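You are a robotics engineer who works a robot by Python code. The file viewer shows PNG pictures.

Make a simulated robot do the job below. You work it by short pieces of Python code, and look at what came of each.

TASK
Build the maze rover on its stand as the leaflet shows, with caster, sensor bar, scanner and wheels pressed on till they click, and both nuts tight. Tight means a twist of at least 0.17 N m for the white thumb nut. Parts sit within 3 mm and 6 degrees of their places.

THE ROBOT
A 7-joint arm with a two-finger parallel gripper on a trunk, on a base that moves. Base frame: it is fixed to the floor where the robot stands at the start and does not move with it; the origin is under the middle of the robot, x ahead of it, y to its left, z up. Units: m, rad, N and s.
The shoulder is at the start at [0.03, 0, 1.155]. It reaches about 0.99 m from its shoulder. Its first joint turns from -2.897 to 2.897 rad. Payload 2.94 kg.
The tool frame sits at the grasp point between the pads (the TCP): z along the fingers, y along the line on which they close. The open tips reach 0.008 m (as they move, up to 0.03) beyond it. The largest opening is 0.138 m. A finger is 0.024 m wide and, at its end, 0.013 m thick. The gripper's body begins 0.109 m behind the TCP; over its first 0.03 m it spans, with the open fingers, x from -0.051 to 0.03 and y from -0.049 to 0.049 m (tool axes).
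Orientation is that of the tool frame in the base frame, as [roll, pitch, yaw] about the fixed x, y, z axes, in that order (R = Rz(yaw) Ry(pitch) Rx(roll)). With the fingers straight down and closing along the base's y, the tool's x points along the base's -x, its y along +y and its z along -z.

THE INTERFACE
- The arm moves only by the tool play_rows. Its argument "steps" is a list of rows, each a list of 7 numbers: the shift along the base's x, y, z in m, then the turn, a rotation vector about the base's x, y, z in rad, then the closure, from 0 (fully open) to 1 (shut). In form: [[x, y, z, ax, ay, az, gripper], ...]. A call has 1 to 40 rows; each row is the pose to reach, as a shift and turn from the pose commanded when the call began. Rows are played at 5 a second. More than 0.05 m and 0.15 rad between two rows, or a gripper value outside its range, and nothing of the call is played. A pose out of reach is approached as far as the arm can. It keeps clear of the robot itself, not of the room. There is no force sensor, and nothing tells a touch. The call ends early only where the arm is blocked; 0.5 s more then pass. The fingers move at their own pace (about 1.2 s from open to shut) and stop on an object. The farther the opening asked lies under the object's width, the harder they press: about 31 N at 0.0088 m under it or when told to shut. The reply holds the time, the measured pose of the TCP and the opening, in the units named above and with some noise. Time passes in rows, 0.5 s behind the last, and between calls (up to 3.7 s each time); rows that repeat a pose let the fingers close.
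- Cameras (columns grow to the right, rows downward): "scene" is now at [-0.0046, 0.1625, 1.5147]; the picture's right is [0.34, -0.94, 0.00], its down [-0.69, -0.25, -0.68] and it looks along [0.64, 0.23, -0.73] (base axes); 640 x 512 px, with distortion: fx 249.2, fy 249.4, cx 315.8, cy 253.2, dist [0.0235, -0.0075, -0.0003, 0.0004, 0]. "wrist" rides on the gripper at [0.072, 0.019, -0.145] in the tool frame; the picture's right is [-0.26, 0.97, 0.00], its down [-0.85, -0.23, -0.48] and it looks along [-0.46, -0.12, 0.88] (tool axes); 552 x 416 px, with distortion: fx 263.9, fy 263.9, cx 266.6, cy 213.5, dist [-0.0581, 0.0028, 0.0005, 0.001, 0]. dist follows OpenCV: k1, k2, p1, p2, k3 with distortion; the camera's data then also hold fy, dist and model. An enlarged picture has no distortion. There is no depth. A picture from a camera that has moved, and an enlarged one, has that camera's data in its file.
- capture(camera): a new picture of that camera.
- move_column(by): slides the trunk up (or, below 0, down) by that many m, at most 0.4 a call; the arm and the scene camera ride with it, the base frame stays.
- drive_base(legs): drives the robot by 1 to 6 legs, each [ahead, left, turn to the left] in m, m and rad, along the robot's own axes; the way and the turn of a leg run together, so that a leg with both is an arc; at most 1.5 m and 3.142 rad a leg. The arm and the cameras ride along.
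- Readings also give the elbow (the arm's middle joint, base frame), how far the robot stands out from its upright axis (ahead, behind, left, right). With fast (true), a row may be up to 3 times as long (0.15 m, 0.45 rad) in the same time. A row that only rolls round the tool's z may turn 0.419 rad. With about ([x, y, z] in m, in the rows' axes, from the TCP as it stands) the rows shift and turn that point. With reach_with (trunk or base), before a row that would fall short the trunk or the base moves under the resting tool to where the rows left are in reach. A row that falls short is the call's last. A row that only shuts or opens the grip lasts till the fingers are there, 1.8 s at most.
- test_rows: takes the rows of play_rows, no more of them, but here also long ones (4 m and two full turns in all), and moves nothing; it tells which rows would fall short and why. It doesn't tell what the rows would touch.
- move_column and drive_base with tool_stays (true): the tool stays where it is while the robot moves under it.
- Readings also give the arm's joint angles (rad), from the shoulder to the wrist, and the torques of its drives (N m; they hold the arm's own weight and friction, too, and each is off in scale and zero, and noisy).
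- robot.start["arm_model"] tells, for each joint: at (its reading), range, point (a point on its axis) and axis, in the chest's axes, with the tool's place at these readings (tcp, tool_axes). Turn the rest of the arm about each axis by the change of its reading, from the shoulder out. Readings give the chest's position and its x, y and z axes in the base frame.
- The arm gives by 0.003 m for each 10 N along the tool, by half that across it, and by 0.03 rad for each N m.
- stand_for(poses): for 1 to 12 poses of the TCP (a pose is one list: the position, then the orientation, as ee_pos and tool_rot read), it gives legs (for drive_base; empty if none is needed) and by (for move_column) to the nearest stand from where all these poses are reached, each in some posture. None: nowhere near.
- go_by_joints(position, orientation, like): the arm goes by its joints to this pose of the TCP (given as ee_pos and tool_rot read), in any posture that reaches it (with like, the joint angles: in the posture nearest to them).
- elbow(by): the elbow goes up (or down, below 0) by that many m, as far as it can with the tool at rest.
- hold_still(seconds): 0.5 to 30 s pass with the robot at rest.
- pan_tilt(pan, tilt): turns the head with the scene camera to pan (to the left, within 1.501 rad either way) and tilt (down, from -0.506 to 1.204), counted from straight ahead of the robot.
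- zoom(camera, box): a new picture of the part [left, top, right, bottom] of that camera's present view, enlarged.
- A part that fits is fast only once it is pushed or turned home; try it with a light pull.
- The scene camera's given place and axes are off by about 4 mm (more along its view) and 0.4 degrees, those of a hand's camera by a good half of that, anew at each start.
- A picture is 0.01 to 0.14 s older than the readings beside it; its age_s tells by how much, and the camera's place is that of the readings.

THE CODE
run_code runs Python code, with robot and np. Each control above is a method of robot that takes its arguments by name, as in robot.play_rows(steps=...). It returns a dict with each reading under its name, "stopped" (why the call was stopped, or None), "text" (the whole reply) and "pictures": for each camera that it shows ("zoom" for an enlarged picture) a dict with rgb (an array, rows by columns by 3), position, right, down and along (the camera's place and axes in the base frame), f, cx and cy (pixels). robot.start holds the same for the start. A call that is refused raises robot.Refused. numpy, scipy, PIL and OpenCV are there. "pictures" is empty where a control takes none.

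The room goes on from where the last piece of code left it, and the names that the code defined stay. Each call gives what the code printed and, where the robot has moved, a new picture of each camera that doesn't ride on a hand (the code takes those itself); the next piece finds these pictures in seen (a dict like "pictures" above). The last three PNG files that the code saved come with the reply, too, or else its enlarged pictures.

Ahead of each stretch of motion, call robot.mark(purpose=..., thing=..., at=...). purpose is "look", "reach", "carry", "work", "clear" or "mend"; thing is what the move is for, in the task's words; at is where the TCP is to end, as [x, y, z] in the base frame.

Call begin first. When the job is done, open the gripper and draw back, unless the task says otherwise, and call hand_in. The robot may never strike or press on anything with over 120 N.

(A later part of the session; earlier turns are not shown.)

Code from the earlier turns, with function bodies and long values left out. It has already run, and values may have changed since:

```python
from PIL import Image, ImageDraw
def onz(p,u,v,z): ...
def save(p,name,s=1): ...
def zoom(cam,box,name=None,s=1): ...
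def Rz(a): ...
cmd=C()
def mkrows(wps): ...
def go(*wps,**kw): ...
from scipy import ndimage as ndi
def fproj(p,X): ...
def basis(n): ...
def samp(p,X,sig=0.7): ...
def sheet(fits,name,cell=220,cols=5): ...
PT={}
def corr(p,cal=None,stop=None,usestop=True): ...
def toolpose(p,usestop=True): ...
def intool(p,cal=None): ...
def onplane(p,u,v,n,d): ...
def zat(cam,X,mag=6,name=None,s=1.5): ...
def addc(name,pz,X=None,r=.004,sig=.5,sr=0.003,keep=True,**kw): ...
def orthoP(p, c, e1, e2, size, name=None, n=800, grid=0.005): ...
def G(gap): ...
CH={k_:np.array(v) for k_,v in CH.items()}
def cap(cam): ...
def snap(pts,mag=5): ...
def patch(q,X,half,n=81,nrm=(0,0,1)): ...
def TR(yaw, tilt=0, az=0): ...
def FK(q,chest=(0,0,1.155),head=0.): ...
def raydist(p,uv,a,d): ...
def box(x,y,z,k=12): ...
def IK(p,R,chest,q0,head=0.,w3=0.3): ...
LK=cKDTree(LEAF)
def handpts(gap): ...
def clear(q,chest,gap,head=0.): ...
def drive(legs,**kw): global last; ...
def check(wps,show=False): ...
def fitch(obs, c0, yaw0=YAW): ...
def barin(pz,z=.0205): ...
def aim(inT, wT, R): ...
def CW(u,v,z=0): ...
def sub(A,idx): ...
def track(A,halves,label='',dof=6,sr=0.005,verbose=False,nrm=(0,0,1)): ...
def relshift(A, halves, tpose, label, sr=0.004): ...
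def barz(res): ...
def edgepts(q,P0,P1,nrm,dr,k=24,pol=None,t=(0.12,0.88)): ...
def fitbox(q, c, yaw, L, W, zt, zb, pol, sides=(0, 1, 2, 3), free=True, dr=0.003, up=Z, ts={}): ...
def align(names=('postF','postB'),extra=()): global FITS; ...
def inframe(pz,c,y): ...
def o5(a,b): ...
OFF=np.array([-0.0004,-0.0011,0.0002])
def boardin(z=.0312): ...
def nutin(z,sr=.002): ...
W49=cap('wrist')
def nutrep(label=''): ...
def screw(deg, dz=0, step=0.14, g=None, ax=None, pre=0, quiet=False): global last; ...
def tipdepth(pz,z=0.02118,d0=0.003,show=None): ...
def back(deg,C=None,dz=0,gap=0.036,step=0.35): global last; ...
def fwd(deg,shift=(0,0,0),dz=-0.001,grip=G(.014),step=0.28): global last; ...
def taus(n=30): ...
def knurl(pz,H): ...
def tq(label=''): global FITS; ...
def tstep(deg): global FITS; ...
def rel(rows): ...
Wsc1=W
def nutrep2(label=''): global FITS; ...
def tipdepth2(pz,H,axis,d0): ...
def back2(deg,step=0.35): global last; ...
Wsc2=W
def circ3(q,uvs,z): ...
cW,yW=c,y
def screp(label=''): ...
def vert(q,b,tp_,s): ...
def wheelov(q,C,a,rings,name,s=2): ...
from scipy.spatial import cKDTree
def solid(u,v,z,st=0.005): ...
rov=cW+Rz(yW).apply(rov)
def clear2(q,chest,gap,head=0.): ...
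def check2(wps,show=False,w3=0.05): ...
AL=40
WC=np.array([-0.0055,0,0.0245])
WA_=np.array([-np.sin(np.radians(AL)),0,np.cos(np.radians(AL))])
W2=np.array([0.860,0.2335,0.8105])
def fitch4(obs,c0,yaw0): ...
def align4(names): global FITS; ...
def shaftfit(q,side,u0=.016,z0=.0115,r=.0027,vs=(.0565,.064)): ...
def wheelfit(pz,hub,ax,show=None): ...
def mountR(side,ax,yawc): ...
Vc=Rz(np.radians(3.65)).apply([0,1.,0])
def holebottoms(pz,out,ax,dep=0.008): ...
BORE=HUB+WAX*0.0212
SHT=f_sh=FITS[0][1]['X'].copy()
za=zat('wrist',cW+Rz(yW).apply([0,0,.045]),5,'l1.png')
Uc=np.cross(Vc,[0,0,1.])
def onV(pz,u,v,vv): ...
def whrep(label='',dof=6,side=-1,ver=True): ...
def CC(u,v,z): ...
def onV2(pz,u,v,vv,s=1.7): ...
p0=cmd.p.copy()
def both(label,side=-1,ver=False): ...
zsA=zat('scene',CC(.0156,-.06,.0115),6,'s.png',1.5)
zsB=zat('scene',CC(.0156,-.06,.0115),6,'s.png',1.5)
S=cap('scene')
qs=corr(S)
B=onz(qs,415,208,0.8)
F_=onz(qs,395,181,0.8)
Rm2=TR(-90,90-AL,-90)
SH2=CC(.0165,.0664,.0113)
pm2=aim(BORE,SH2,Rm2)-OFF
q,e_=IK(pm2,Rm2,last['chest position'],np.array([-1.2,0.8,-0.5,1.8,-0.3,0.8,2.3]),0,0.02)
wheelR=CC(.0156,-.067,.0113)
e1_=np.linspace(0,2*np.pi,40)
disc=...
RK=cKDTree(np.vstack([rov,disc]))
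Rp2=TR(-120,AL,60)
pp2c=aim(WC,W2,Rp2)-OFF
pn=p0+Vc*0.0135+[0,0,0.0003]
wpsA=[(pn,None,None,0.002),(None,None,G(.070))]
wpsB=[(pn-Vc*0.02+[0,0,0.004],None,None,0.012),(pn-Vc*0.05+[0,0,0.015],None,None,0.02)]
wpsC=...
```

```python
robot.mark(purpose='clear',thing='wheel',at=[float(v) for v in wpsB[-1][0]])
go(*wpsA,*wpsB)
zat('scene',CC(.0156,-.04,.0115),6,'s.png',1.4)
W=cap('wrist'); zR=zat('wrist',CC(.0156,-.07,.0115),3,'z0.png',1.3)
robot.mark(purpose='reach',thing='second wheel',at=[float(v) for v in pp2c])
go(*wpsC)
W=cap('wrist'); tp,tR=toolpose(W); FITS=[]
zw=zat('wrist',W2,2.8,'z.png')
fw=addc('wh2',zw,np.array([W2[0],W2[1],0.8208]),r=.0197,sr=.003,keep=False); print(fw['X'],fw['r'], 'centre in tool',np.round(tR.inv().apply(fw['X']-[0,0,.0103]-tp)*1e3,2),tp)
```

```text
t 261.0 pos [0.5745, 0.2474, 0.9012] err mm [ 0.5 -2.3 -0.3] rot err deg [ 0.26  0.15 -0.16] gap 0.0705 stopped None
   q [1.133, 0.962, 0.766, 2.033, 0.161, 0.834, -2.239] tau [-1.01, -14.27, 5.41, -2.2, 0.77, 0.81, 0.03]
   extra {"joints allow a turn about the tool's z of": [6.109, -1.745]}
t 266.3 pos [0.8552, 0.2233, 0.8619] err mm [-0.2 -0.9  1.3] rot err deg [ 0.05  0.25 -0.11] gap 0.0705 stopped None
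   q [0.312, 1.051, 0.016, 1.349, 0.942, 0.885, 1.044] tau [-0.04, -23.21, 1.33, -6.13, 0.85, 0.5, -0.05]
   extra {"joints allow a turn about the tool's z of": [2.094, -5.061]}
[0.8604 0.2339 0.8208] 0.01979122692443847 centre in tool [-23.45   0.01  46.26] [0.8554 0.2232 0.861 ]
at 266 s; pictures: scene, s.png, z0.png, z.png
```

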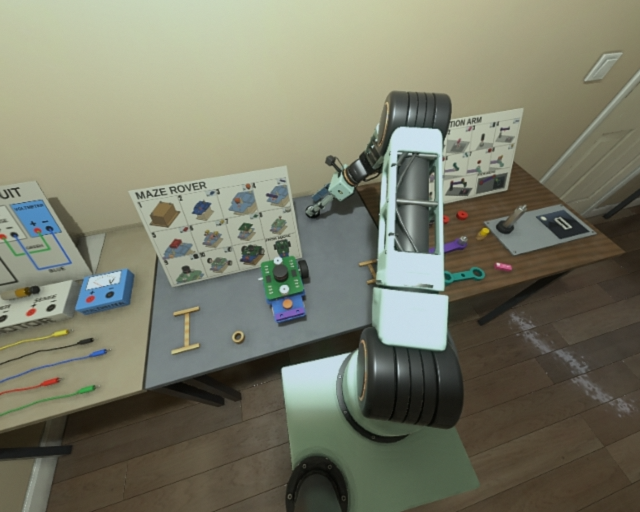

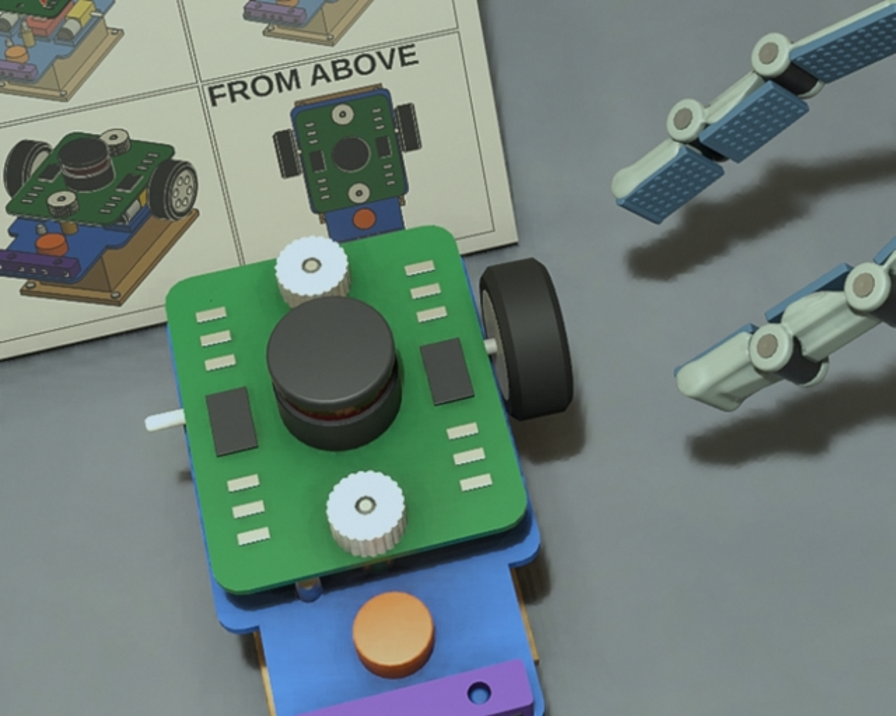

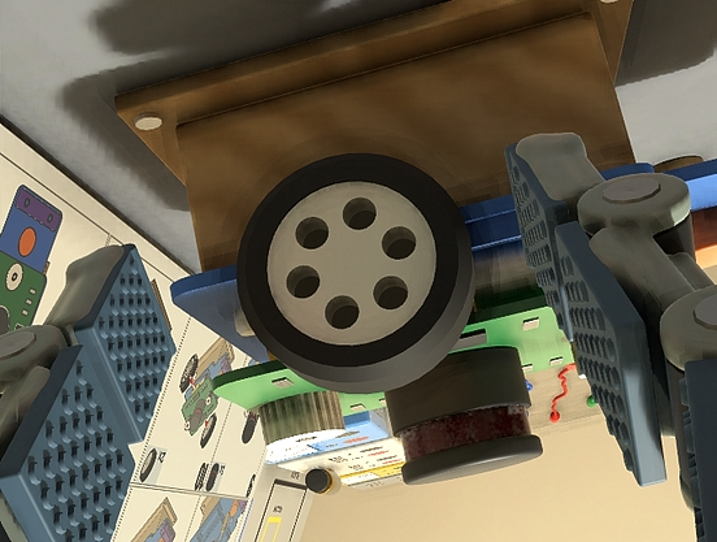

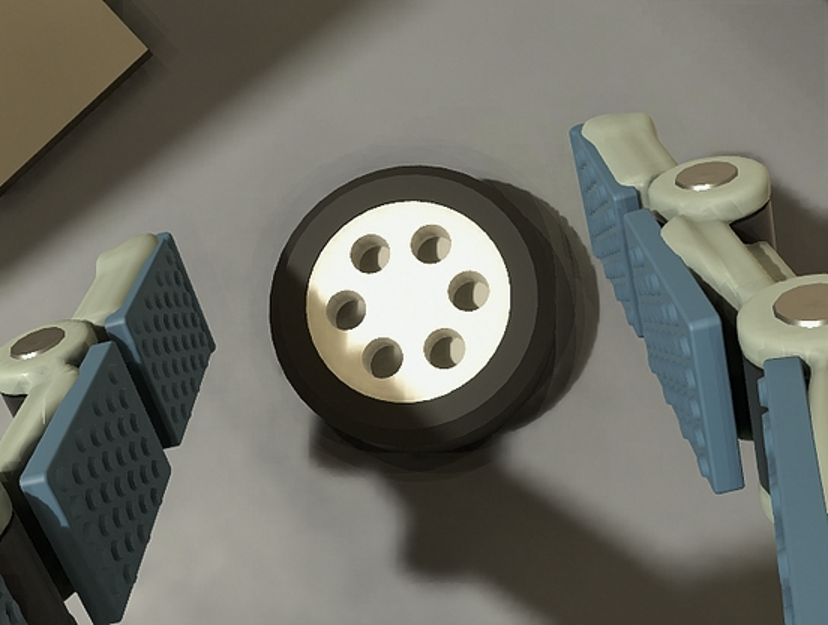

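```python
fw=addc('wh2',zw,np.array([W2[0],W2[1],0.8214]),r=.0197,sr=.003,keep=False)
d=tR.apply(tR.inv().apply(fw['X']-[0,0,.0107]-tp)-WC-[0,0.00015,0]); print(d,fw['r'])
go((cmd.p+d*[1,1,.7],None,G(.066),0.012),(cmd.p+d,None,None,0.005),(None,None,G(.043)),(None,None,None))
W=cap('wrist'); tp,tR=toolpose(W); print(tp,np.degrees((tR*cmd.R.inv()).as_rotvec()))
zwg=zat('wrist',tp+tR.apply(WC-0.0107*WA_),3,'z.png'); FITS=[]
fw=addc('wh2',zwg,np.array([W2[0],W2[1],0.8212]),r=.0197,sr=.003,keep=False); HUB=tR.inv().apply(fw['X']-tp); WAX=tR.inv().apply([0,0,-1.]); print(np.round(HUB*1e3,2),WAX)
zw6=zat('wrist',tp+tR.apply(HUB),5); H,M,out=wheelfit(zw6,HUB,WAX,'f.png'); ref2=(zw6,H,M,out)
```

```text
[-0.0001  0.0001 -0.028 ] 0.019736838252936487
t 268.2 pos [0.8562, 0.2235, 0.8335] err mm [ 0.9 -0.8  0.9] rot err deg [ 0.13  0.16 -0.03] gap 0.0555 stopped None
   q [0.319, 1.112, 0.026, 1.321, 0.955, 0.86, 1.012] tau [-0.54, -22.38, 0.87, -5.88, 0.65, 0.54, 0.0]
   extra {"joints allow a turn about the tool's z of": [2.094, -5.061]}
[0.8556 0.2233 0.8334] [ 0.1575  0.0065 -0.1113]
[ 1.02  0.08 16.78] [-0.6446  0.0013  0.7645]
hub [ 0.98  0.12 16.74] r 19.747 holes centre [ 0.92  0.12 16.69] radii [11.97 11.96 11.96 11.97 11.96 11.96] hole r [3.98 3.98 3.98 3.98 3.98 3.98] phase -24.4
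at 268 s; pictures: scene, z.png, f.png
```

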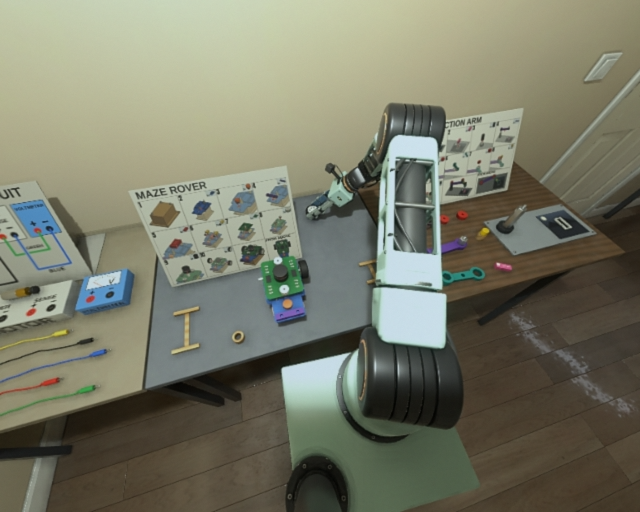

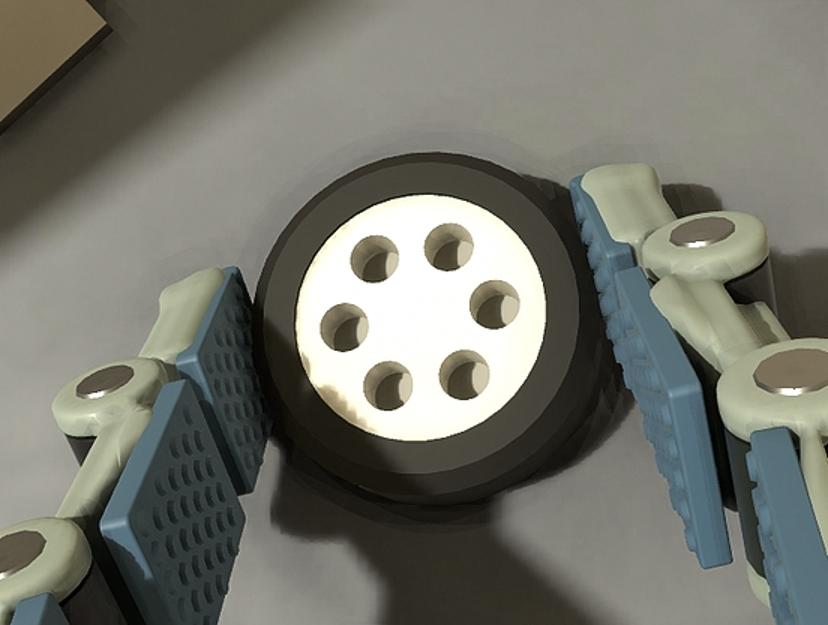

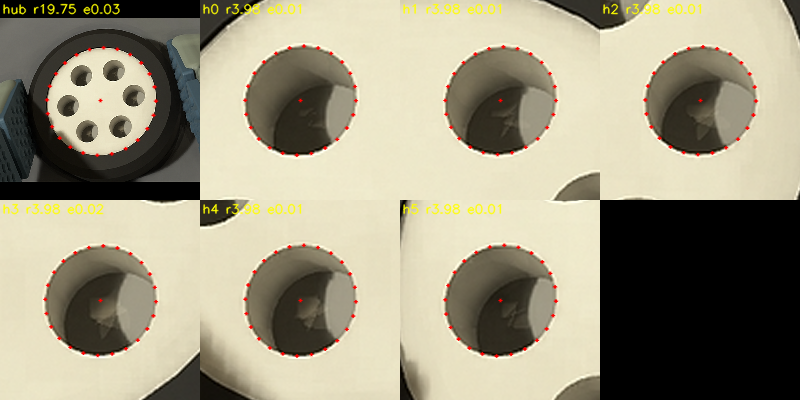

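```python
camT=intool(zw6)['position']; HUB=camT+(M-camT)*11.938/11.963; BORE=HUB+WAX*.0212; print(HUB,BORE)
Rm2=mountR(+1,WAX,np.radians(3.65)); SH2=CC(.0165,.0664,.0113); pm2=aim(BORE,SH2,Rm2)-OFF; print(Rm2.apply(WAX),pm2)
pv=pm2+Vc*0.055+[0,0,-0.031]
wps=[(cmd.p+[0,0,0.02],None,None,0.01),(np.array([0.78,0.21,0.91]),TR(-112,30,65),None,0.03,.149),(np.array([0.66,0.245,0.98]),TR(-100,14,75),None,0.035,.149),(np.array([0.57,0.34,1.005]),TR(-90,4,-90),None,0.035,.149),
     (np.array([0.548,0.44,1.0]),TR(-90,22,-90),None,0.035,.149),(np.array([0.55,0.525,0.945]),TR(-90,39,-90),None,0.03,.149),(pv+[0,0,0.025],TR(-90,48,-90),None,0.025,.149),(pv,Rm2,None,0.0125,.12)]
check2(wps,True)
e1,e2,n=basis(WAX); th=np.linspace(0,2*np.pi,40); wp=np.vstack([HUB+WAX*d_+.028*(np.cos(th)[:,None]*e1+np.sin(th)[:,None]*e2) for d_ in (0,.0212)])
rows=mkrows(wps); print(len(rows),'wheel-rover',[round(float(RK.query(p+R.apply(wp))[0].min()),3) for p,R,g in rows]); print('wheel-leaflet',min(LK.query(p+R.apply(wp))[0].min() for p,R,g in rows))
print(robot.test_rows(steps=rel(rows+mkrows([(pm2-Vc*0.012,Rm2,None,9,9)])))['text'])
```

```text
[0.0011 0.0002 0.0163] [-0.0126  0.0002  0.0325]
[ 0.0637 -0.998  -0.    ] [0.5593 0.4878 0.8856]
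[0.855 0.224 0.843] [0.3  1.09 0.   1.34 0.98 0.88 1.01] {'hand_leaf': 0.121, 'low': 0.812, 'hand_rov': 0.204, 'hand_oth': 0.202, 'arm_rov': 0.245, '-ik': -0.0}
[0.855 0.224 0.853] [ 0.3   1.07 -0.    1.35  0.97  0.88  1.02] {'hand_leaf': 0.117, 'low': 0.822, 'hand_rov': 0.204, 'hand_oth': 0.207, 'arm_rov': 0.248, '-ik': -0.0}
[0.836 0.221 0.867] [ 0.3   1.   -0.    1.42  0.91  0.87  1.02] {'hand_leaf': 0.104, 'low': 0.836, 'hand_rov': 0.188, 'hand_oth': 0.204, 'arm_rov': 0.246, '-ik': -0.0}
[0.818 0.217 0.881] [ 0.3   0.93 -0.    1.49  0.85  0.86  1.03] {'hand_leaf': 0.091, 'low': 0.849, 'hand_rov': 0.173, 'hand_oth': 0.203, 'arm_rov': 0.245, '-ik': -0.0}
[0.799 0.214 0.896] [ 0.3   0.86 -0.    1.56  0.79  0.85  1.04] {'hand_leaf': 0.083, 'low': 0.863, 'hand_rov': 0.16, 'hand_oth': 0.194, 'arm_rov': 0.246, '-ik': -0.0}
[0.78 0.21 0.91] [ 0.3   0.79 -0.    1.62  0.73  0.84  1.05] {'hand_leaf': 0.081, 'low': 0.877, 'hand_rov': 0.149, 'hand_oth': 0.183, 'arm_rov': 0.248, '-ik': -0.0}
[0.756 0.217 0.924] [ 0.28  0.71 -0.    1.7   0.67  0.82  1.08] {'hand_leaf': 0.068, 'low': 0.891, 'hand_rov': 0.132, 'hand_oth': 0.178, 'arm_rov': 0.241, '-ik': -0.0}
[0.732 0.224 0.938] [ 0.25  0.63 -0.    1.78  0.59  0.8   1.11] {'hand_leaf': 0.065, 'low': 0.905, 'hand_rov': 0.115, 'hand_oth': 0.176, 'arm_rov': 0.235, '-ik': -0.0}
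[0.708 0.231 0.952] [ 0.22  0.55 -0.    1.85  0.52  0.78  1.16] {'hand_leaf': 0.067, 'low': 0.919, 'hand_rov': 0.1, 'hand_oth': 0.173, 'arm_rov': 0.232, '-ik': -0.0}
[0.684 0.238 0.966] [ 0.18  0.47 -0.    1.92  0.43  0.78  1.21] {'hand_leaf': 0.066, 'low': 0.933, 'hand_rov': 0.092, 'hand_oth': 0.176, 'arm_rov': 0.231, '-ik': -0.0}
[0.66  0.245 0.98 ] [ 0.14  0.4  -0.    1.99  0.35  0.78  1.28] {'hand_leaf': 0.072, 'low': 0.947, 'hand_rov': 0.083, 'hand_oth': 0.184, 'arm_rov': 0.233, '-ik': -0.0}
[0.638 0.269 0.986] [0.04 0.33 0.   2.06 0.24 0.75 1.41] {'hand_leaf': 0.074, 'low': 0.954, 'hand_rov': 0.067, 'hand_oth': 0.199, 'arm_rov': 0.225, '-ik': -0.0}
[0.615 0.292 0.992] [-0.07  0.27  0.    2.11  0.13  0.74  1.56] {'hand_leaf': 0.089, 'low': 0.961, 'hand_rov': 0.061, 'hand_oth': 0.218, 'arm_rov': 0.216, '-ik': -0.0}
[0.592 0.316 0.999] [-0.19  0.22  0.    2.15  0.01  0.76  1.72] {'hand_leaf': 0.11, 'low': 0.968, 'hand_rov': 0.061, 'hand_oth': 0.238, 'arm_rov': 0.21, '-ik': -0.0}
[0.57  0.34  1.005] [-0.32  0.19  0.    2.17 -0.09  0.8   1.88] {'hand_leaf': 0.131, 'low': 0.974, 'hand_rov': 0.055, 'hand_oth': 0.238, 'arm_rov': 0.21, '-ik': -0.0}
[0.563 0.373 1.003] [-0.48  0.24  0.    2.13 -0.21  0.86  2.12] {'hand_leaf': 0.134, 'low': 0.972, 'hand_rov': 0.05, 'hand_oth': 0.214, 'arm_rov': 0.206, '-ik': -0.0}
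[0.555 0.407 1.002] [-0.62  0.31  0.    2.06 -0.29  0.95  2.31] {'hand_leaf': 0.138, 'low': 0.97, 'hand_rov': 0.048, 'hand_oth': 0.193, 'arm_rov': 0.204, '-ik': -0.0}
[0.548 0.44  1.   ] [-0.74  0.39  0.    1.96 -0.34  1.06  2.45] {'hand_leaf': 0.141, 'low': 0.968, 'hand_rov': 0.055, 'hand_oth': 0.174, 'arm_rov': 0.211, '-ik': -0.0}
[0.548 0.461 0.986] [-0.81  0.49  0.    1.88 -0.37  1.12  2.53] {'hand_leaf': 0.132, 'low': 0.954, 'hand_rov': 0.052, 'hand_oth': 0.156, 'arm_rov': 0.209, '-ik': -0.0}
[0.549 0.483 0.972] [-0.86  0.59  0.    1.78 -0.39  1.19  2.59] {'hand_leaf': 0.123, 'low': 0.941, 'hand_rov': 0.057, 'hand_oth': 0.14, 'arm_rov': 0.211, '-ik': -0.0}
[0.55  0.504 0.959] [-0.91  0.7   0.    1.67 -0.41  1.27  2.63] {'hand_leaf': 0.114, 'low': 0.927, 'hand_rov': 0.061, 'hand_oth': 0.125, 'arm_rov': 0.218, '-ik': -0.0}
[0.55  0.525 0.945] [-0.95  0.81  0.    1.55 -0.42  1.36  2.66] {'hand_leaf': 0.105, 'low': 0.914, 'hand_rov': 0.066, 'hand_oth': 0.114, 'arm_rov': 0.223, '-ik': -0.0}
[0.552 0.531 0.923] [-0.97  0.9   0.    1.48 -0.44  1.4   2.69] {'hand_leaf': 0.092, 'low': 0.893, 'hand_rov': 0.062, 'hand_oth': 0.1, 'arm_rov': 0.214, '-ik': -0.0}
[0.554 0.537 0.901] [-0.98  0.99  0.    1.4  -0.45  1.44  2.7 ] {'hand_leaf': 0.079, 'low': 0.872, 'hand_rov': 0.064, 'hand_oth': 0.089, 'arm_rov': 0.208, '-ik': -0.0}
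[0.556 0.543 0.88 ] [-1.    1.08  0.    1.31 -0.47  1.49  2.71] {'hand_leaf': 0.066, 'low': 0.851, 'hand_rov': 0.069, 'hand_oth': 0.075, 'arm_rov': 0.205, '-ik': -0.0}
[0.556 0.543 0.867] [-1.    1.12 -0.    1.28 -0.47  1.5   2.72] {'hand_leaf': 0.06, 'low': 0.838, 'hand_rov': 0.069, 'hand_oth': 0.067, 'arm_rov': 0.201, '-ik': -0.0}
[0.556 0.543 0.855] [-1.    1.16 -0.    1.24 -0.47  1.51  2.73] {'hand_leaf': 0.053, 'low': 0.826, 'hand_rov': 0.069, 'hand_oth': 0.052, 'arm_rov': 0.198, '-ik': -0.0}
{'hand_leaf': 0.053, 'fore_leaf': 0.151, 'wrist_leaf': 0.113, 'wall': 0.075, 'low': 0.812, 'hand_rov': 0.048, 'hand_oth': 0.052, 'arm_rov': 0.198, 'arm_low': 0.921, '-ik': -0.0} q end [-1.    1.16 -0.    1.24 -0.47  1.51  2.73]
every row is in reach
27 wheel-rover [0.226, 0.226, 0.21, 0.195, 0.181, 0.167, 0.145, 0.125, 0.108, 0.095, 0.085, 0.064, 0.05, 0.048, 0.039, 0.03, 0.029, 0.035, 0.041, 0.04, 0.045, 0.058, 0.059, 0.061, 0.066, 0.067, 0.067]
wheel-leaflet 0.05551515037752204
every row is in reach
at 268 s; pictures: scene
```

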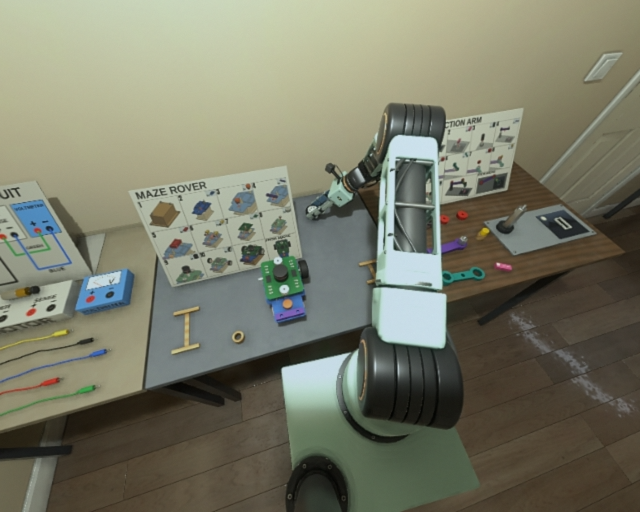

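```python
pl=pm2+Vc*0.04+[0,0,0.066]; Rl=TR(-90,42,-90)
qq=intool(W); print('shaft px',fproj(qq,Rl.inv().apply(SH2-pl))[0],'screws',[np.round(fproj(qq,Rl.inv().apply(PT[n_]-pl))[0]) for n_ in ('sBL','sFL')])
wps=wps[:4]+[(np.array([0.553,0.44,1.0]),TR(-90,22,-90),None,0.035,.149),(np.array([0.555,0.50,0.975]),TR(-90,35,-90),None,0.03,.149),(pl,Rl,None,0.02,.12)]
rows=mkrows(wps); print('wheel-rover',min(round(float(RK.query(p+R.apply(wp))[0].min()),3) for p,R,g in rows)); check2(wps)
robot.mark(purpose='carry',thing='second wheel',at=[float(v) for v in pm2])
go(*wps)
W=cap('wrist'); save(W,'w.png',2); tp,tR=toolpose(W)
zs=zat('wrist',SH2,6,'z.png')
zw6=zat('wrist',tp+tR.apply(HUB),5); H,M,out=wheelfit(zw6,HUB,WAX,'f.png')
```

```text
shaft px [265.1248 160.6648] screws [array([301., 111.]), array([194., 142.])]
wheel-rover 0.029
{'hand_leaf': 0.065, 'fore_leaf': 0.212, 'wrist_leaf': 0.149, 'wall': 0.075, 'low': 0.812, 'hand_rov': 0.048, 'hand_oth': 0.124, 'arm_rov': 0.204, 'arm_low': 0.929, '-ik': -0.0} q end [-0.96  0.85  0.    1.48 -0.44  1.44  2.66]
every row is in reach
t 273.3 pos [0.5565, 0.5275, 0.9529] err mm [-0.2 -0.3  1.3] rot err deg [-0.02  0.24  0.18] gap 0.0555 stopped None
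   q [-1.061, 0.852, -0.157, 1.48, -0.346, 1.408, 2.576] tau [-0.23, -20.13, -1.4, -5.46, -0.69, 1.01, -0.06]
   extra {"joints allow a turn about the tool's z of": [1.396, -6.109]}
hub [ 1.14  0.16 16.4 ] r 19.696 holes centre [ 1.05  0.19 16.32] radii [11.9  11.89 11.94 11.9  11.9  11.94] hole r [3.93 3.9  3.94 3.97 3.98 3.96] phase -24.5
at 273 s; pictures: scene, w.png, z.png, f.png
```

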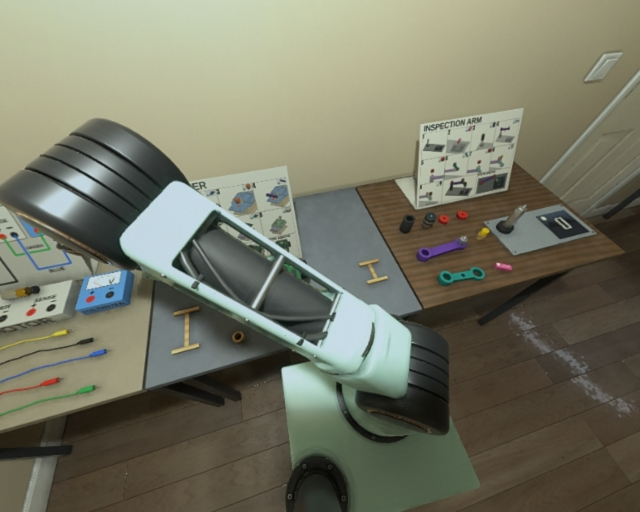

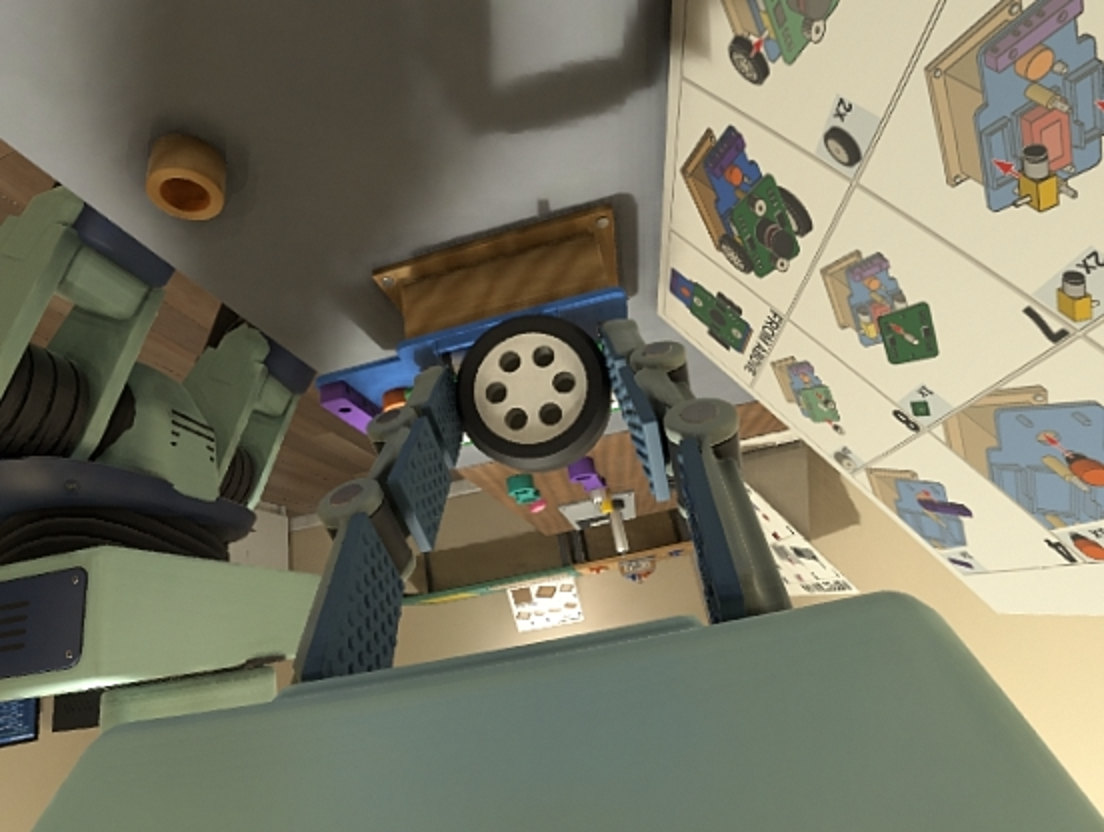

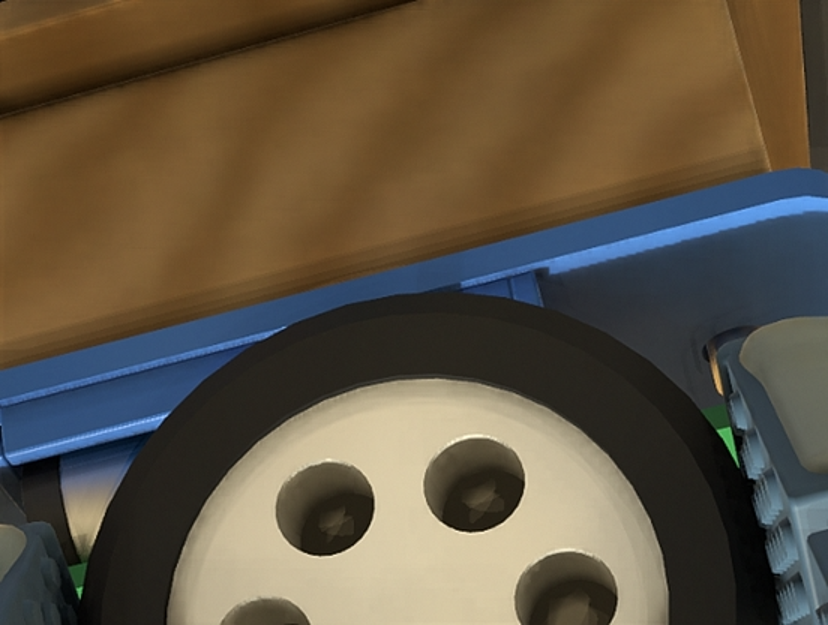

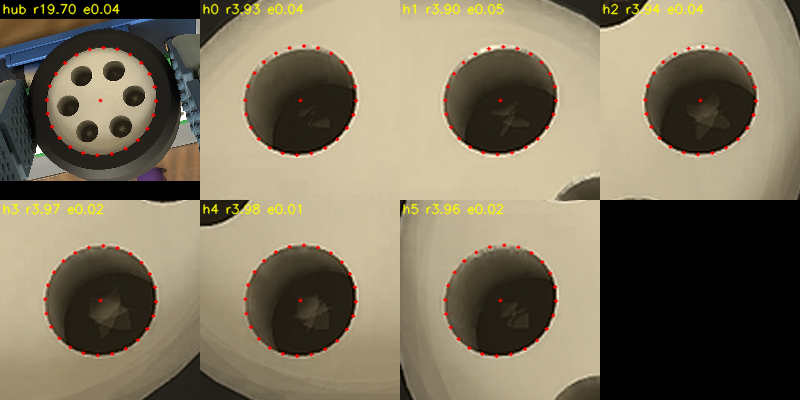

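```python
FITS=[]
def frame_from(pz,names,rs,sr=.003):
    obs=[]
    for n_,r_ in zip(names,rs):
        X=cW+Rz(yW).apply(CH[n_]); f=addc(n_,pz,X,r=r_,sr=sr,dr=.0008,keep=False); obs.append((n_,f['p'],f['uv']))
    return fitch4(obs,cW,yW)
for pz_ in (zsA,zsB):
    c,y=frame_from(pz_,('n1','n2','barA'),(.00338,.00338,.00377)); print(c,np.degrees(y))
    q=inframe(pz_,c,y)
    n_,o_=shaftfit(q,+1,z0=.0113,vs=(.058,.064)); print(' left u',16+o_/n_[0]*1e3)
    n_,o_=shaftfit(q,-1,z0=.0113,vs=(.0545,.056)); print(' right u',16+o_/n_[0]*1e3)
    s=np.linspace(.060,.072,121); I=samp(q,np.c_[0*s+.0163,s,0*s+.0113]).reshape(-1,3).mean(1); g=ndi.gaussian_filter1d(I,2,order=1); print(' tip v',s[np.abs(g).argmax()])
sheet(FITS,'f.png',cols=6,cell=170)
orthoP(q,[.016,.0,.0113],[0,-1,0],[-1,0,0],.15,'o.png',n=1000,grid=.01)
for nm,Wp in (('Wsc1',Wsc1),('Wsc2',Wsc2),('W49',W49)):
    pass
```

```text
res [-0.  -0.2 -0.  -0.1  0.1  0.2 -0.2]
[0.5493 0.3872 0.8632] 4.192810522262125
normal [ 0.853 -0.     0.522] offset mm [0.2  0.12 0.23 0.05 0.18 0.25 0.07 0.2  0.18] r [2.4  2.47 2.47 2.55 2.53 2.5  2.52 2.5  2.53]
 left u 16.205192535791134
normal [ 0.853 -0.     0.522] offset mm [-0.37 -0.3  -0.27 -0.27 -0.4  -0.37 -0.35 -0.32 -0.3 ] r [2.52 2.55 2.53 2.53 2.55 2.52 2.5  2.38 2.35]
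 right u 15.618928147816463
 tip v 0.0665
res [-0.1 -0.2 -0.  -0.   0.1  0.2 -0.3]
[0.5491 0.3867 0.8631] 3.8205864816234905
normal [ 0.853 -0.     0.522] offset mm [0.03 0.07 0.18 0.03 0.1  0.23 0.03 0.1  0.18] r [2.43 2.52 2.48 2.53 2.5  2.47 2.53 2.5  2.53]
 left u 16.117221520640598
normal [ 0.853 -0.     0.522] offset mm [-0.32 -0.13 -0.18 -0.2  -0.22 -0.3  -0.28 -0.3  -0.25] r [2.43 2.58 2.47 2.6  2.52 2.6  2.58 2.5  2.45]
 right u 15.70694619839851
 tip v 0.0667
at 273 s; pictures: f.png, o.png
```

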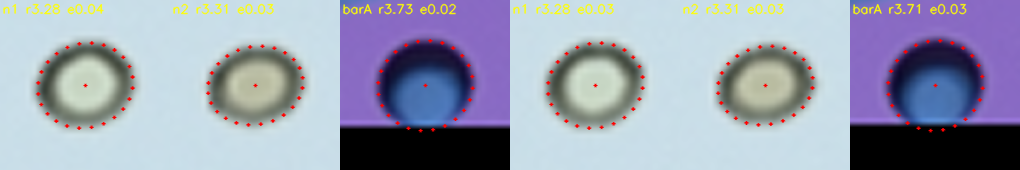

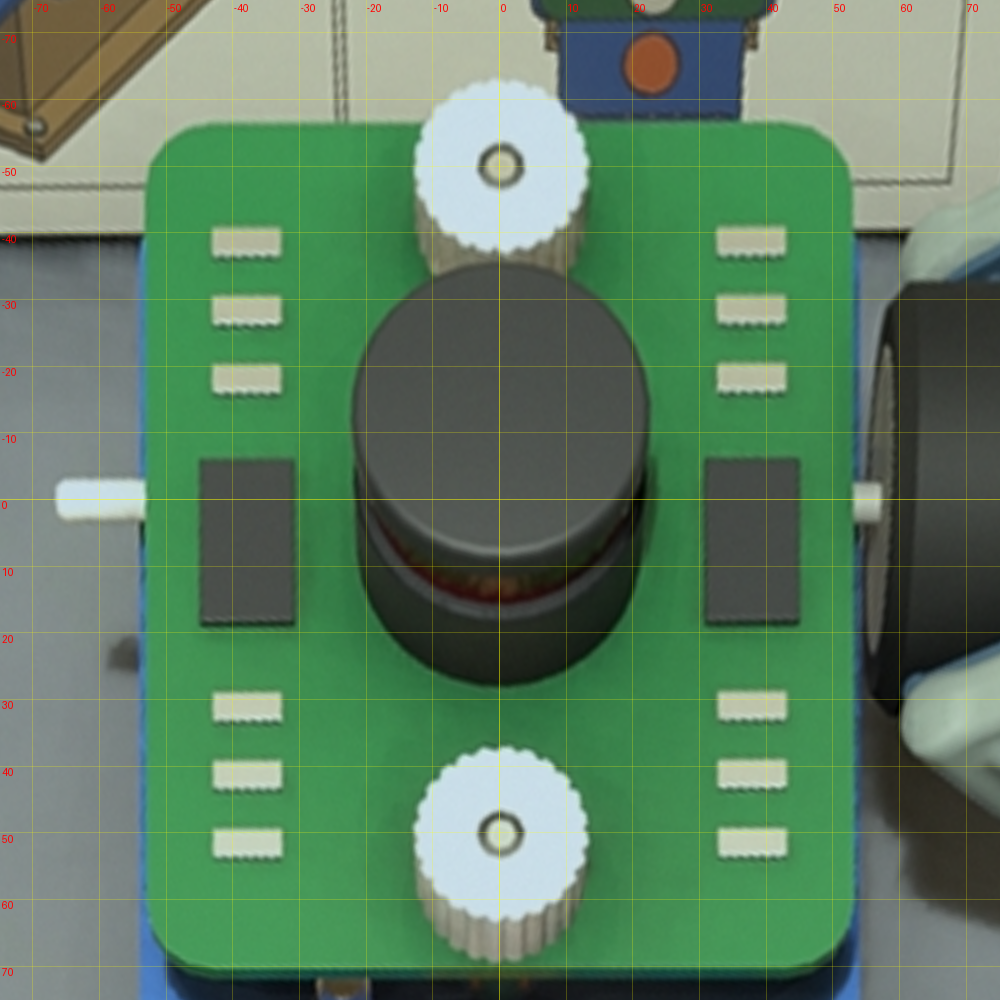

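```python
HUB=M.copy(); BORE=HUB+WAX*.0212
yc=np.radians(3.8); cs=np.array([0.5493,0.3864,0.8636])
SH2=cs+Rz(yc).apply([.0161,.0666,.0113]); Rm2=mountR(+1,WAX,yc); pm2=aim(BORE,SH2,Rm2)-OFF
pt=pm2+Vc*0.0045+[0,0,-0.0005]
wps=[(pt+Vc*0.022+[0,0,0.022],TR(-90,48,-90),None,0.02),(pt+Vc*0.008+[0,0,0.002],Rm2,None,0.015),(pt,None,None,0.005)]
rows=mkrows(wps); print('wheel-rover',[round(float(RK.query(p+R.apply(wp))[0].min()),3) for p,R,g in rows])
go(*wps)
W=cap('wrist'); tp,tR=toolpose(W); pzl=zat('wrist',tp+tR.apply(HUB),2.2,'z.png',1.7)
zl=zat('wrist',cs+Rz(yc).apply([.016,.02,.04]),5,'z2.png',1.7)
print('by picture pose alone',np.round([(SH2-tp-tR.apply(BORE))@x*1e3 for x in (Uc,Vc,np.array([0,0,1]))],2))
```

```text
wheel-rover [0.052, 0.045, 0.039, 0.031, 0.024, 0.02, 0.017]
t 274.9 pos [0.5581, 0.4918, 0.8845] err mm [-0.6 -0.6 -1. ] rot err deg [0.07 0.06 0.23] gap 0.0555 stopped None
   q [-1.075, 1.019, -0.192, 1.48, -0.375, 1.367, 2.634] tau [-0.33, -20.93, -1.89, -4.7, -0.74, 1.21, 0.03]
   extra {"joints allow a turn about the tool's z of": [1.396, -6.109]}
by picture pose alone [ 0.13 -4.43  0.96]
at 275 s; pictures: scene, z.png, z2.png
```

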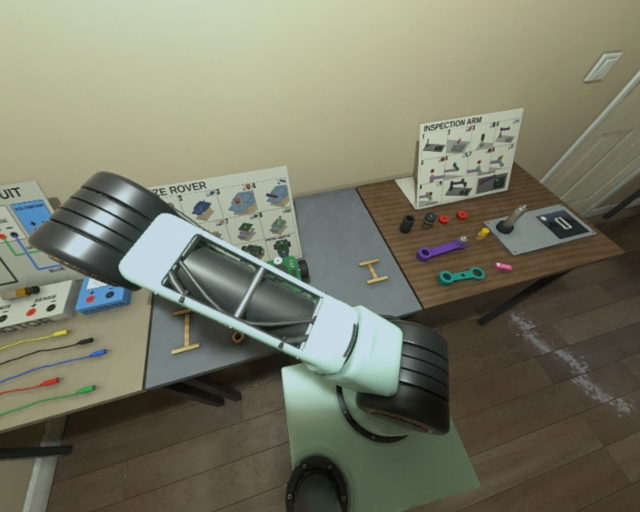

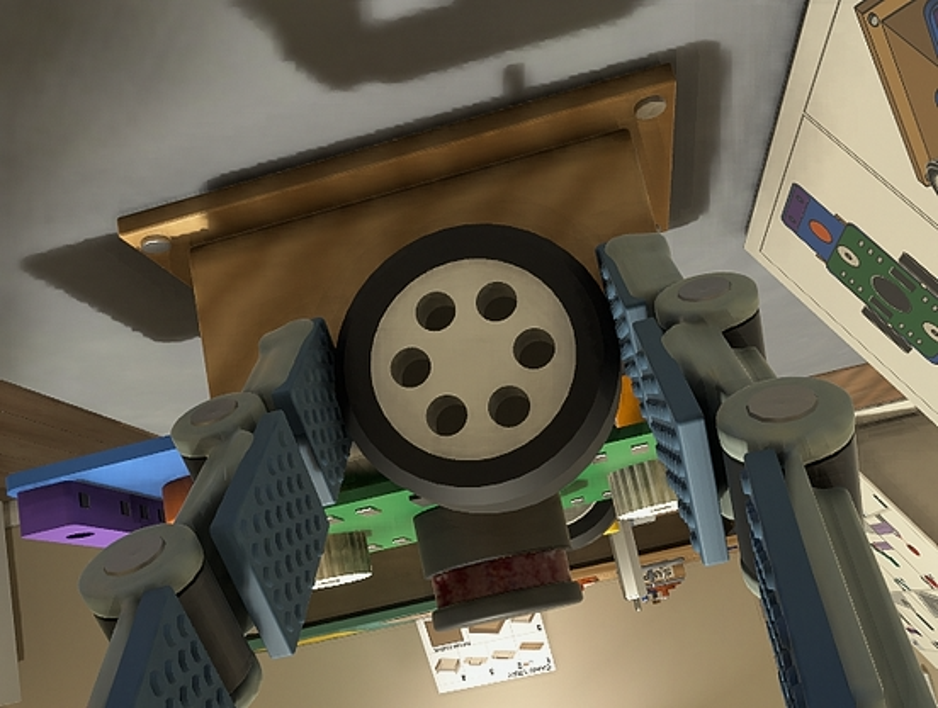

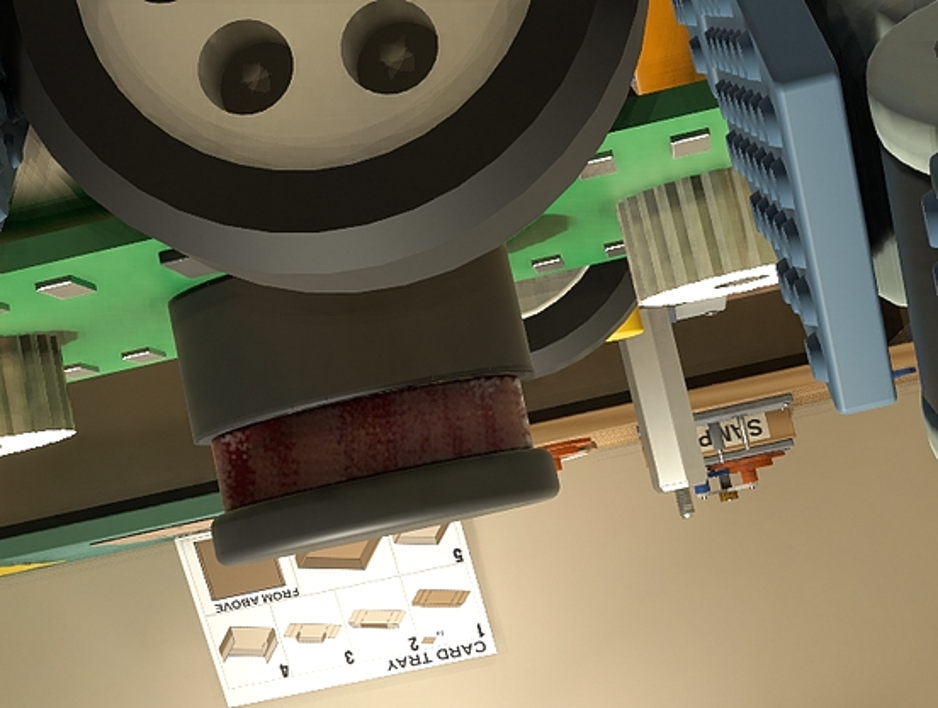

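```python
def edge(q,X0,dirv,along,L_,w=.002,n=9):
    out=[]; dirv=np.array(dirv,float); along=np.array(along,float)
    for a in np.linspace(*L_,n):
        s=np.linspace(-w,w,161); I=samp(q,np.array(X0)+a*along+s[:,None]*dirv).reshape(-1,3); g=np.linalg.norm(ndi.gaussian_filter1d(I,3,axis=0,order=1),axis=1); out.append(s[g.argmax()])
    return round(float(np.median(out))*1e3,2),round(float(np.std(out))*1e3,2)
def sil(q,u0,r,sgn,zr,v0=0.0):
    o=q['position']; C=np.array([u0,v0,0]); d=(C-o)[:2]; D=np.linalg.norm(d); d/=D; nrm=np.array([d[1],-d[0]]); nrm*=np.sign(nrm[0])*sgn
    al=np.arcsin(r/D); nn=np.cos(al)*nrm-np.sin(al)*d; X=np.r_[C[:2]+r*nn,0]
    e=edge(q,X,np.r_[nn*sgn,0],[0,0,1],zr); return e
cc0=f_sh-Uc*.0156+Vc*.0664-[0,0,.0113]
qR=inframe(za,cc0,np.radians(3.65)); qL=inframe(zl,cs,yc)
print('RIGHT cam',np.round(qR['position'],3))
print(' board top edge',edge(qR,[0,-.0516,.0255],[0,0,1],[1,0,0],(.022,.04),.001),'bottom',edge(qR,[0,-.0516,.0225],[0,0,1],[1,0,0],(.022,.04),.001))
print(' scanner',sil(qR,0,.0208,+1,(.029,.04),.0004),sil(qR,0,.0208,-1,(.029,.04),.0004),'nut2 inner',sil(qR,.048,.0125,-1,(.028,.035)),'nut1 inner',sil(qR,-.048,.0125,+1,(.028,.035)))
print('LEFT cam',np.round(qL['position'],3))
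print(' board top edge rear',edge(qL,[0,.0524,.0255],[0,0,1],[1,0,0],(.042,.049),.002),'front',edge(qL,[0,.0524,.0255],[0,0,1],[1,0,0],(-.025,-.012),.002))
print(' scanner',sil(qL,0,.0208,+1,(.031,.04),.0004),sil(qL,0,.0208,-1,(.029,.04),.0004),'nut2 inner',sil(qL,.048,.0125,-1,(.028,.035)),'nut1 inner',sil(qL,-.048,.0125,+1,(.028,.035)))
a=orthoP(qR,[.005,0,.04],[1,0,0],[0,0,-1],.1,n=900); b=orthoP(qL,[.005,0,.04],[1,0,0],[0,0,-1],.1,n=900)
Image.fromarray(np.vstack([a[230:700],b[230:700]])).save('o.png')
```

```text
RIGHT cam [-0.003 -0.317  0.033]
 board top edge (0.26, 0.14) bottom (0.31, 0.36)
 scanner (0.85, 0.03) (0.6, 0.03) nut2 inner (0.13, 0.08) nut1 inner (0.07, 0.02)
LEFT cam [0.036 0.266 0.063]
 board top edge rear (-0.2, 0.87) front (-0.22, 0.89)
 scanner (0.6, 0.1) (0.75, 0.12) nut2 inner (-0.27, 0.51) nut1 inner (-0.1, 0.42)
at 275 s; pictures: o.png
```

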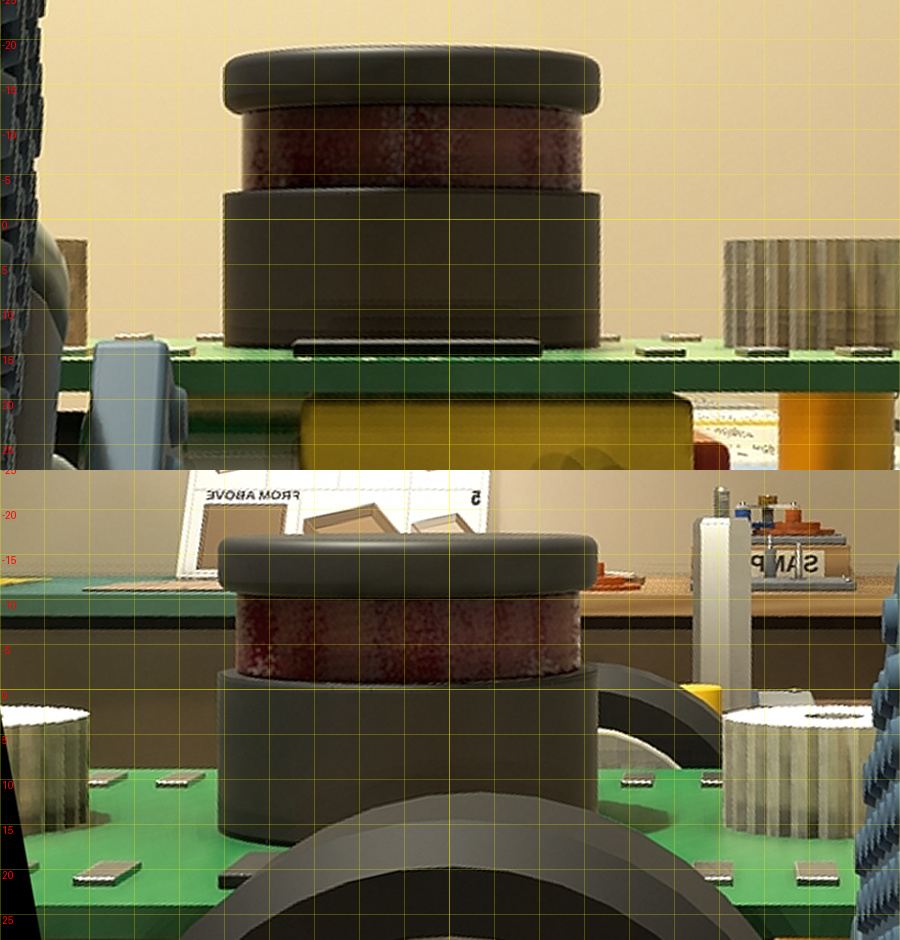

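```python
Vc=Rz(yc).apply([0,1.,0]); Uc=np.cross(Vc,[0,0,1.])
cc=cs+Uc*(-0.0001)+[0,0,-0.00055]; SHT=CC(.0161,.0666,.0113)
def onV2(pz,u,v,vv,s=1.7): return onplane(corr(pz),u/s,v/s,Vc,cc@Vc+vv)
LC=[onV2(zl,216,545,.0014),onV2(zl,64,285,.038),onV2(zl,690,142,.038),onV2(zl,645,295,.001),onV2(zl,70,430,.001),CC(-.1165,.0376,.010),CC(-.1175,.0376,0),CC(-.102,.0376,.008)]
HV=[.004,.0035,.0035,.004,.004,.005,.005,.005]
LS=[onV2(pzl,155,243,.0412),onV2(pzl,651,106,.0412),onV2(pzl,122,225,.047),onV2(pzl,671,75,.047),onV2(pzl,627,133,.034),onV2(pzl,193,247,.034)]; HS=[.005]*6
A=snap(LC); AS=snap(LS); p0=cmd.p.copy()
robot.mark(purpose='work',thing='second wheel',at=[float(v) for v in p0-Vc*0.0145])
go((p0-Vc*0.003+[0,0,0.0005],None,None),(p0-Vc*0.0075+[0,0,0.0005],None,None,0.0015))
t,R,e=both('in',side=1,ver=True)
```

```text
t 275.9 pos [0.5581, 0.4853, 0.8851] err mm [-1.1  0.4 -0.9] rot err deg [0.07 0.06 0.23] gap 0.0555 stopped None
   q [-1.072, 1.009, -0.197, 1.504, -0.38, 1.349, 2.632] tau [-0.32, -20.95, -2.58, -4.12, -0.72, 1.25, -0.08]
   extra {"joints allow a turn about the tool's z of": [1.396, -6.109]}
   0 rejected 0.54580617
   1 [-0.18 -0.01  0.36] 0.97
   2 [-0.03 -0.    0.34] 0.9
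   3 [0.02 0.   0.54] 0.87
   4 [-0.02 -0.    0.53] 0.98
   5 [-0.19 -0.01  0.38] 0.6
   6 [-0.28 -0.02  0.43] 0.62
   7 [-0.16 -0.01  0.43] 0.9
pnp rms px 0.23
in 7 pts: tool moved mm [ 0.85 -7.06  0.56] deg [ 0.11 -0.02 -0.06]
hub [ 1.14  0.15 16.4 ] r 19.699 holes centre [ 1.08  0.19 16.35] radii [11.93 11.93 11.94 11.93 11.93 11.94] hole r [3.97 3.97 3.97 3.97 3.98 3.97] phase -24.6
   shaft tip - bore mouth: U -0.33 Z -0.05  entered 2.66 mm; axis err deg [ 0.06 -0.24]
   0 [-0.2  -0.01  0.22] 0.88
   1 [0.07 0.   0.21] 0.95
   2 [-0.11 -0.01  0.36] 0.97
   3 [0.05 0.   0.28] 0.87
   4 [0.02 0.   0.29] 0.93
   5 [-0.08 -0.01  0.06] 0.9
pnp rms px 0.37
  vs stand 6 pts: tool moved mm [ 0.75 -6.62  0.27] deg [-0.22 -0.    0.01]
   bore moved vs rover [ 0.35 -7.08  0.49] vs stand [ 0.31 -6.7   0.39] cmd [-0.  -7.5  0.5] rover tilt deg [-0.33  0.02  0.08]
at 276 s; pictures: scene, z.png
```

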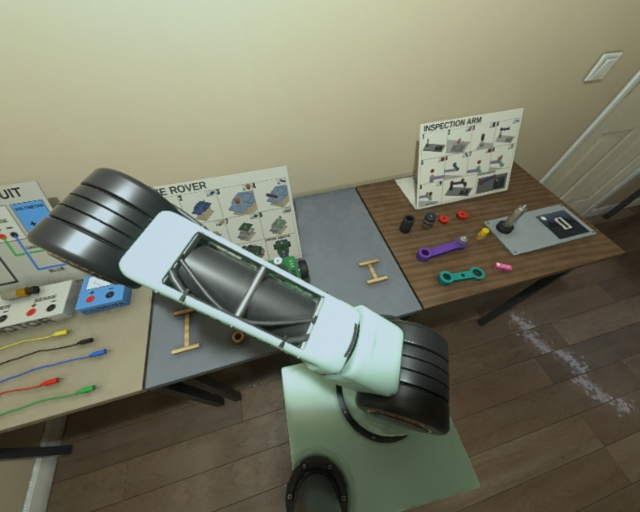

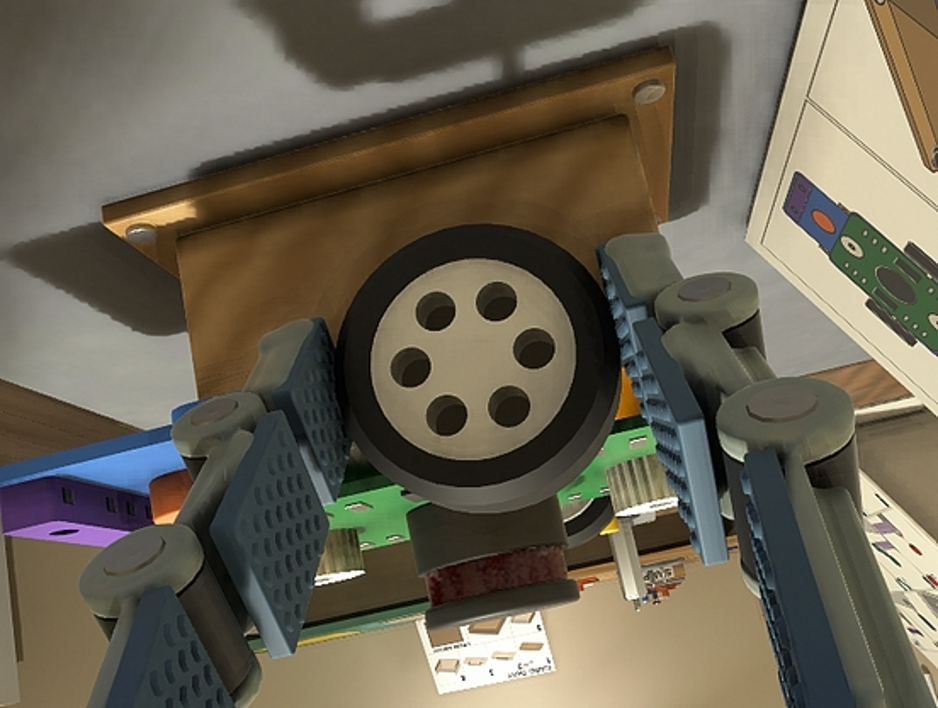

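```python
go((p0-Vc*0.0150-Uc*0.0002+[0,0,0.0005],None,None,0.0019))
t,R,e=both('in',side=1,ver=True)
```

```text
t 277.0 pos [0.5593, 0.4761, 0.8859] err mm [-0.2 -1.4 -0.1] rot err deg [0.06 0.1  0.18] gap 0.0555 stopped None
   q [-1.066, 0.998, -0.202, 1.531, -0.384, 1.332, 2.63] tau [-0.55, -20.01, -2.73, -3.58, -0.85, 1.3, 0.08]
   extra {"joints allow a turn about the tool's z of": [1.396, -6.109]}
   0 rejected 0.5472039
   1 [-0.37 -0.02  0.91] 0.82
   2 [-0.45 -0.03  0.88] 0.84
   3 [-0.3  -0.02  1.12] 0.85
   4 [-0.09 -0.01  1.1 ] 0.98
   5 [-0.   -0.    1.08] 0.61
   6 [0.08 0.   1.07] 0.62
   7 [0.08 0.01 1.09] 0.89
pnp rms px 0.3
in 7 pts: tool moved mm [  1.66 -14.76   0.59] deg [ 0.13  0.03 -0.23]
hub [ 1.14  0.15 16.4 ] r 19.697 holes centre [ 1.08  0.19 16.35] radii [11.93 11.93 11.94 11.93 11.93 11.94] hole r [3.97 3.97 3.98 3.97 3.97 3.97] phase -24.6
   shaft tip - bore mouth: U -0.52 Z -0.06  entered 10.38 mm; axis err deg [-0.1  -0.27]
   0 [-0.41 -0.03  1.  ] 0.86
   1 [-0.47 -0.03  0.95] 0.94
   2 [-0.17 -0.01  1.23] 0.97
   3 [-0.49 -0.03  1.05] 0.85
   4 [-0.53 -0.04  1.05] 0.91
   5 [-0.19 -0.01  0.78] 0.85
pnp rms px 0.59
  vs stand 6 pts: tool moved mm [  1.56 -14.31   0.27] deg [-0.31  0.03 -0.08]
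   bore moved vs rover [  0.54 -14.81   0.51] vs stand [  0.56 -14.45   0.44] cmd [ -0.2 -15.    0.5] rover tilt deg [-0.44 -0.    0.15]
at 277 s; pictures: scene, z.png
```

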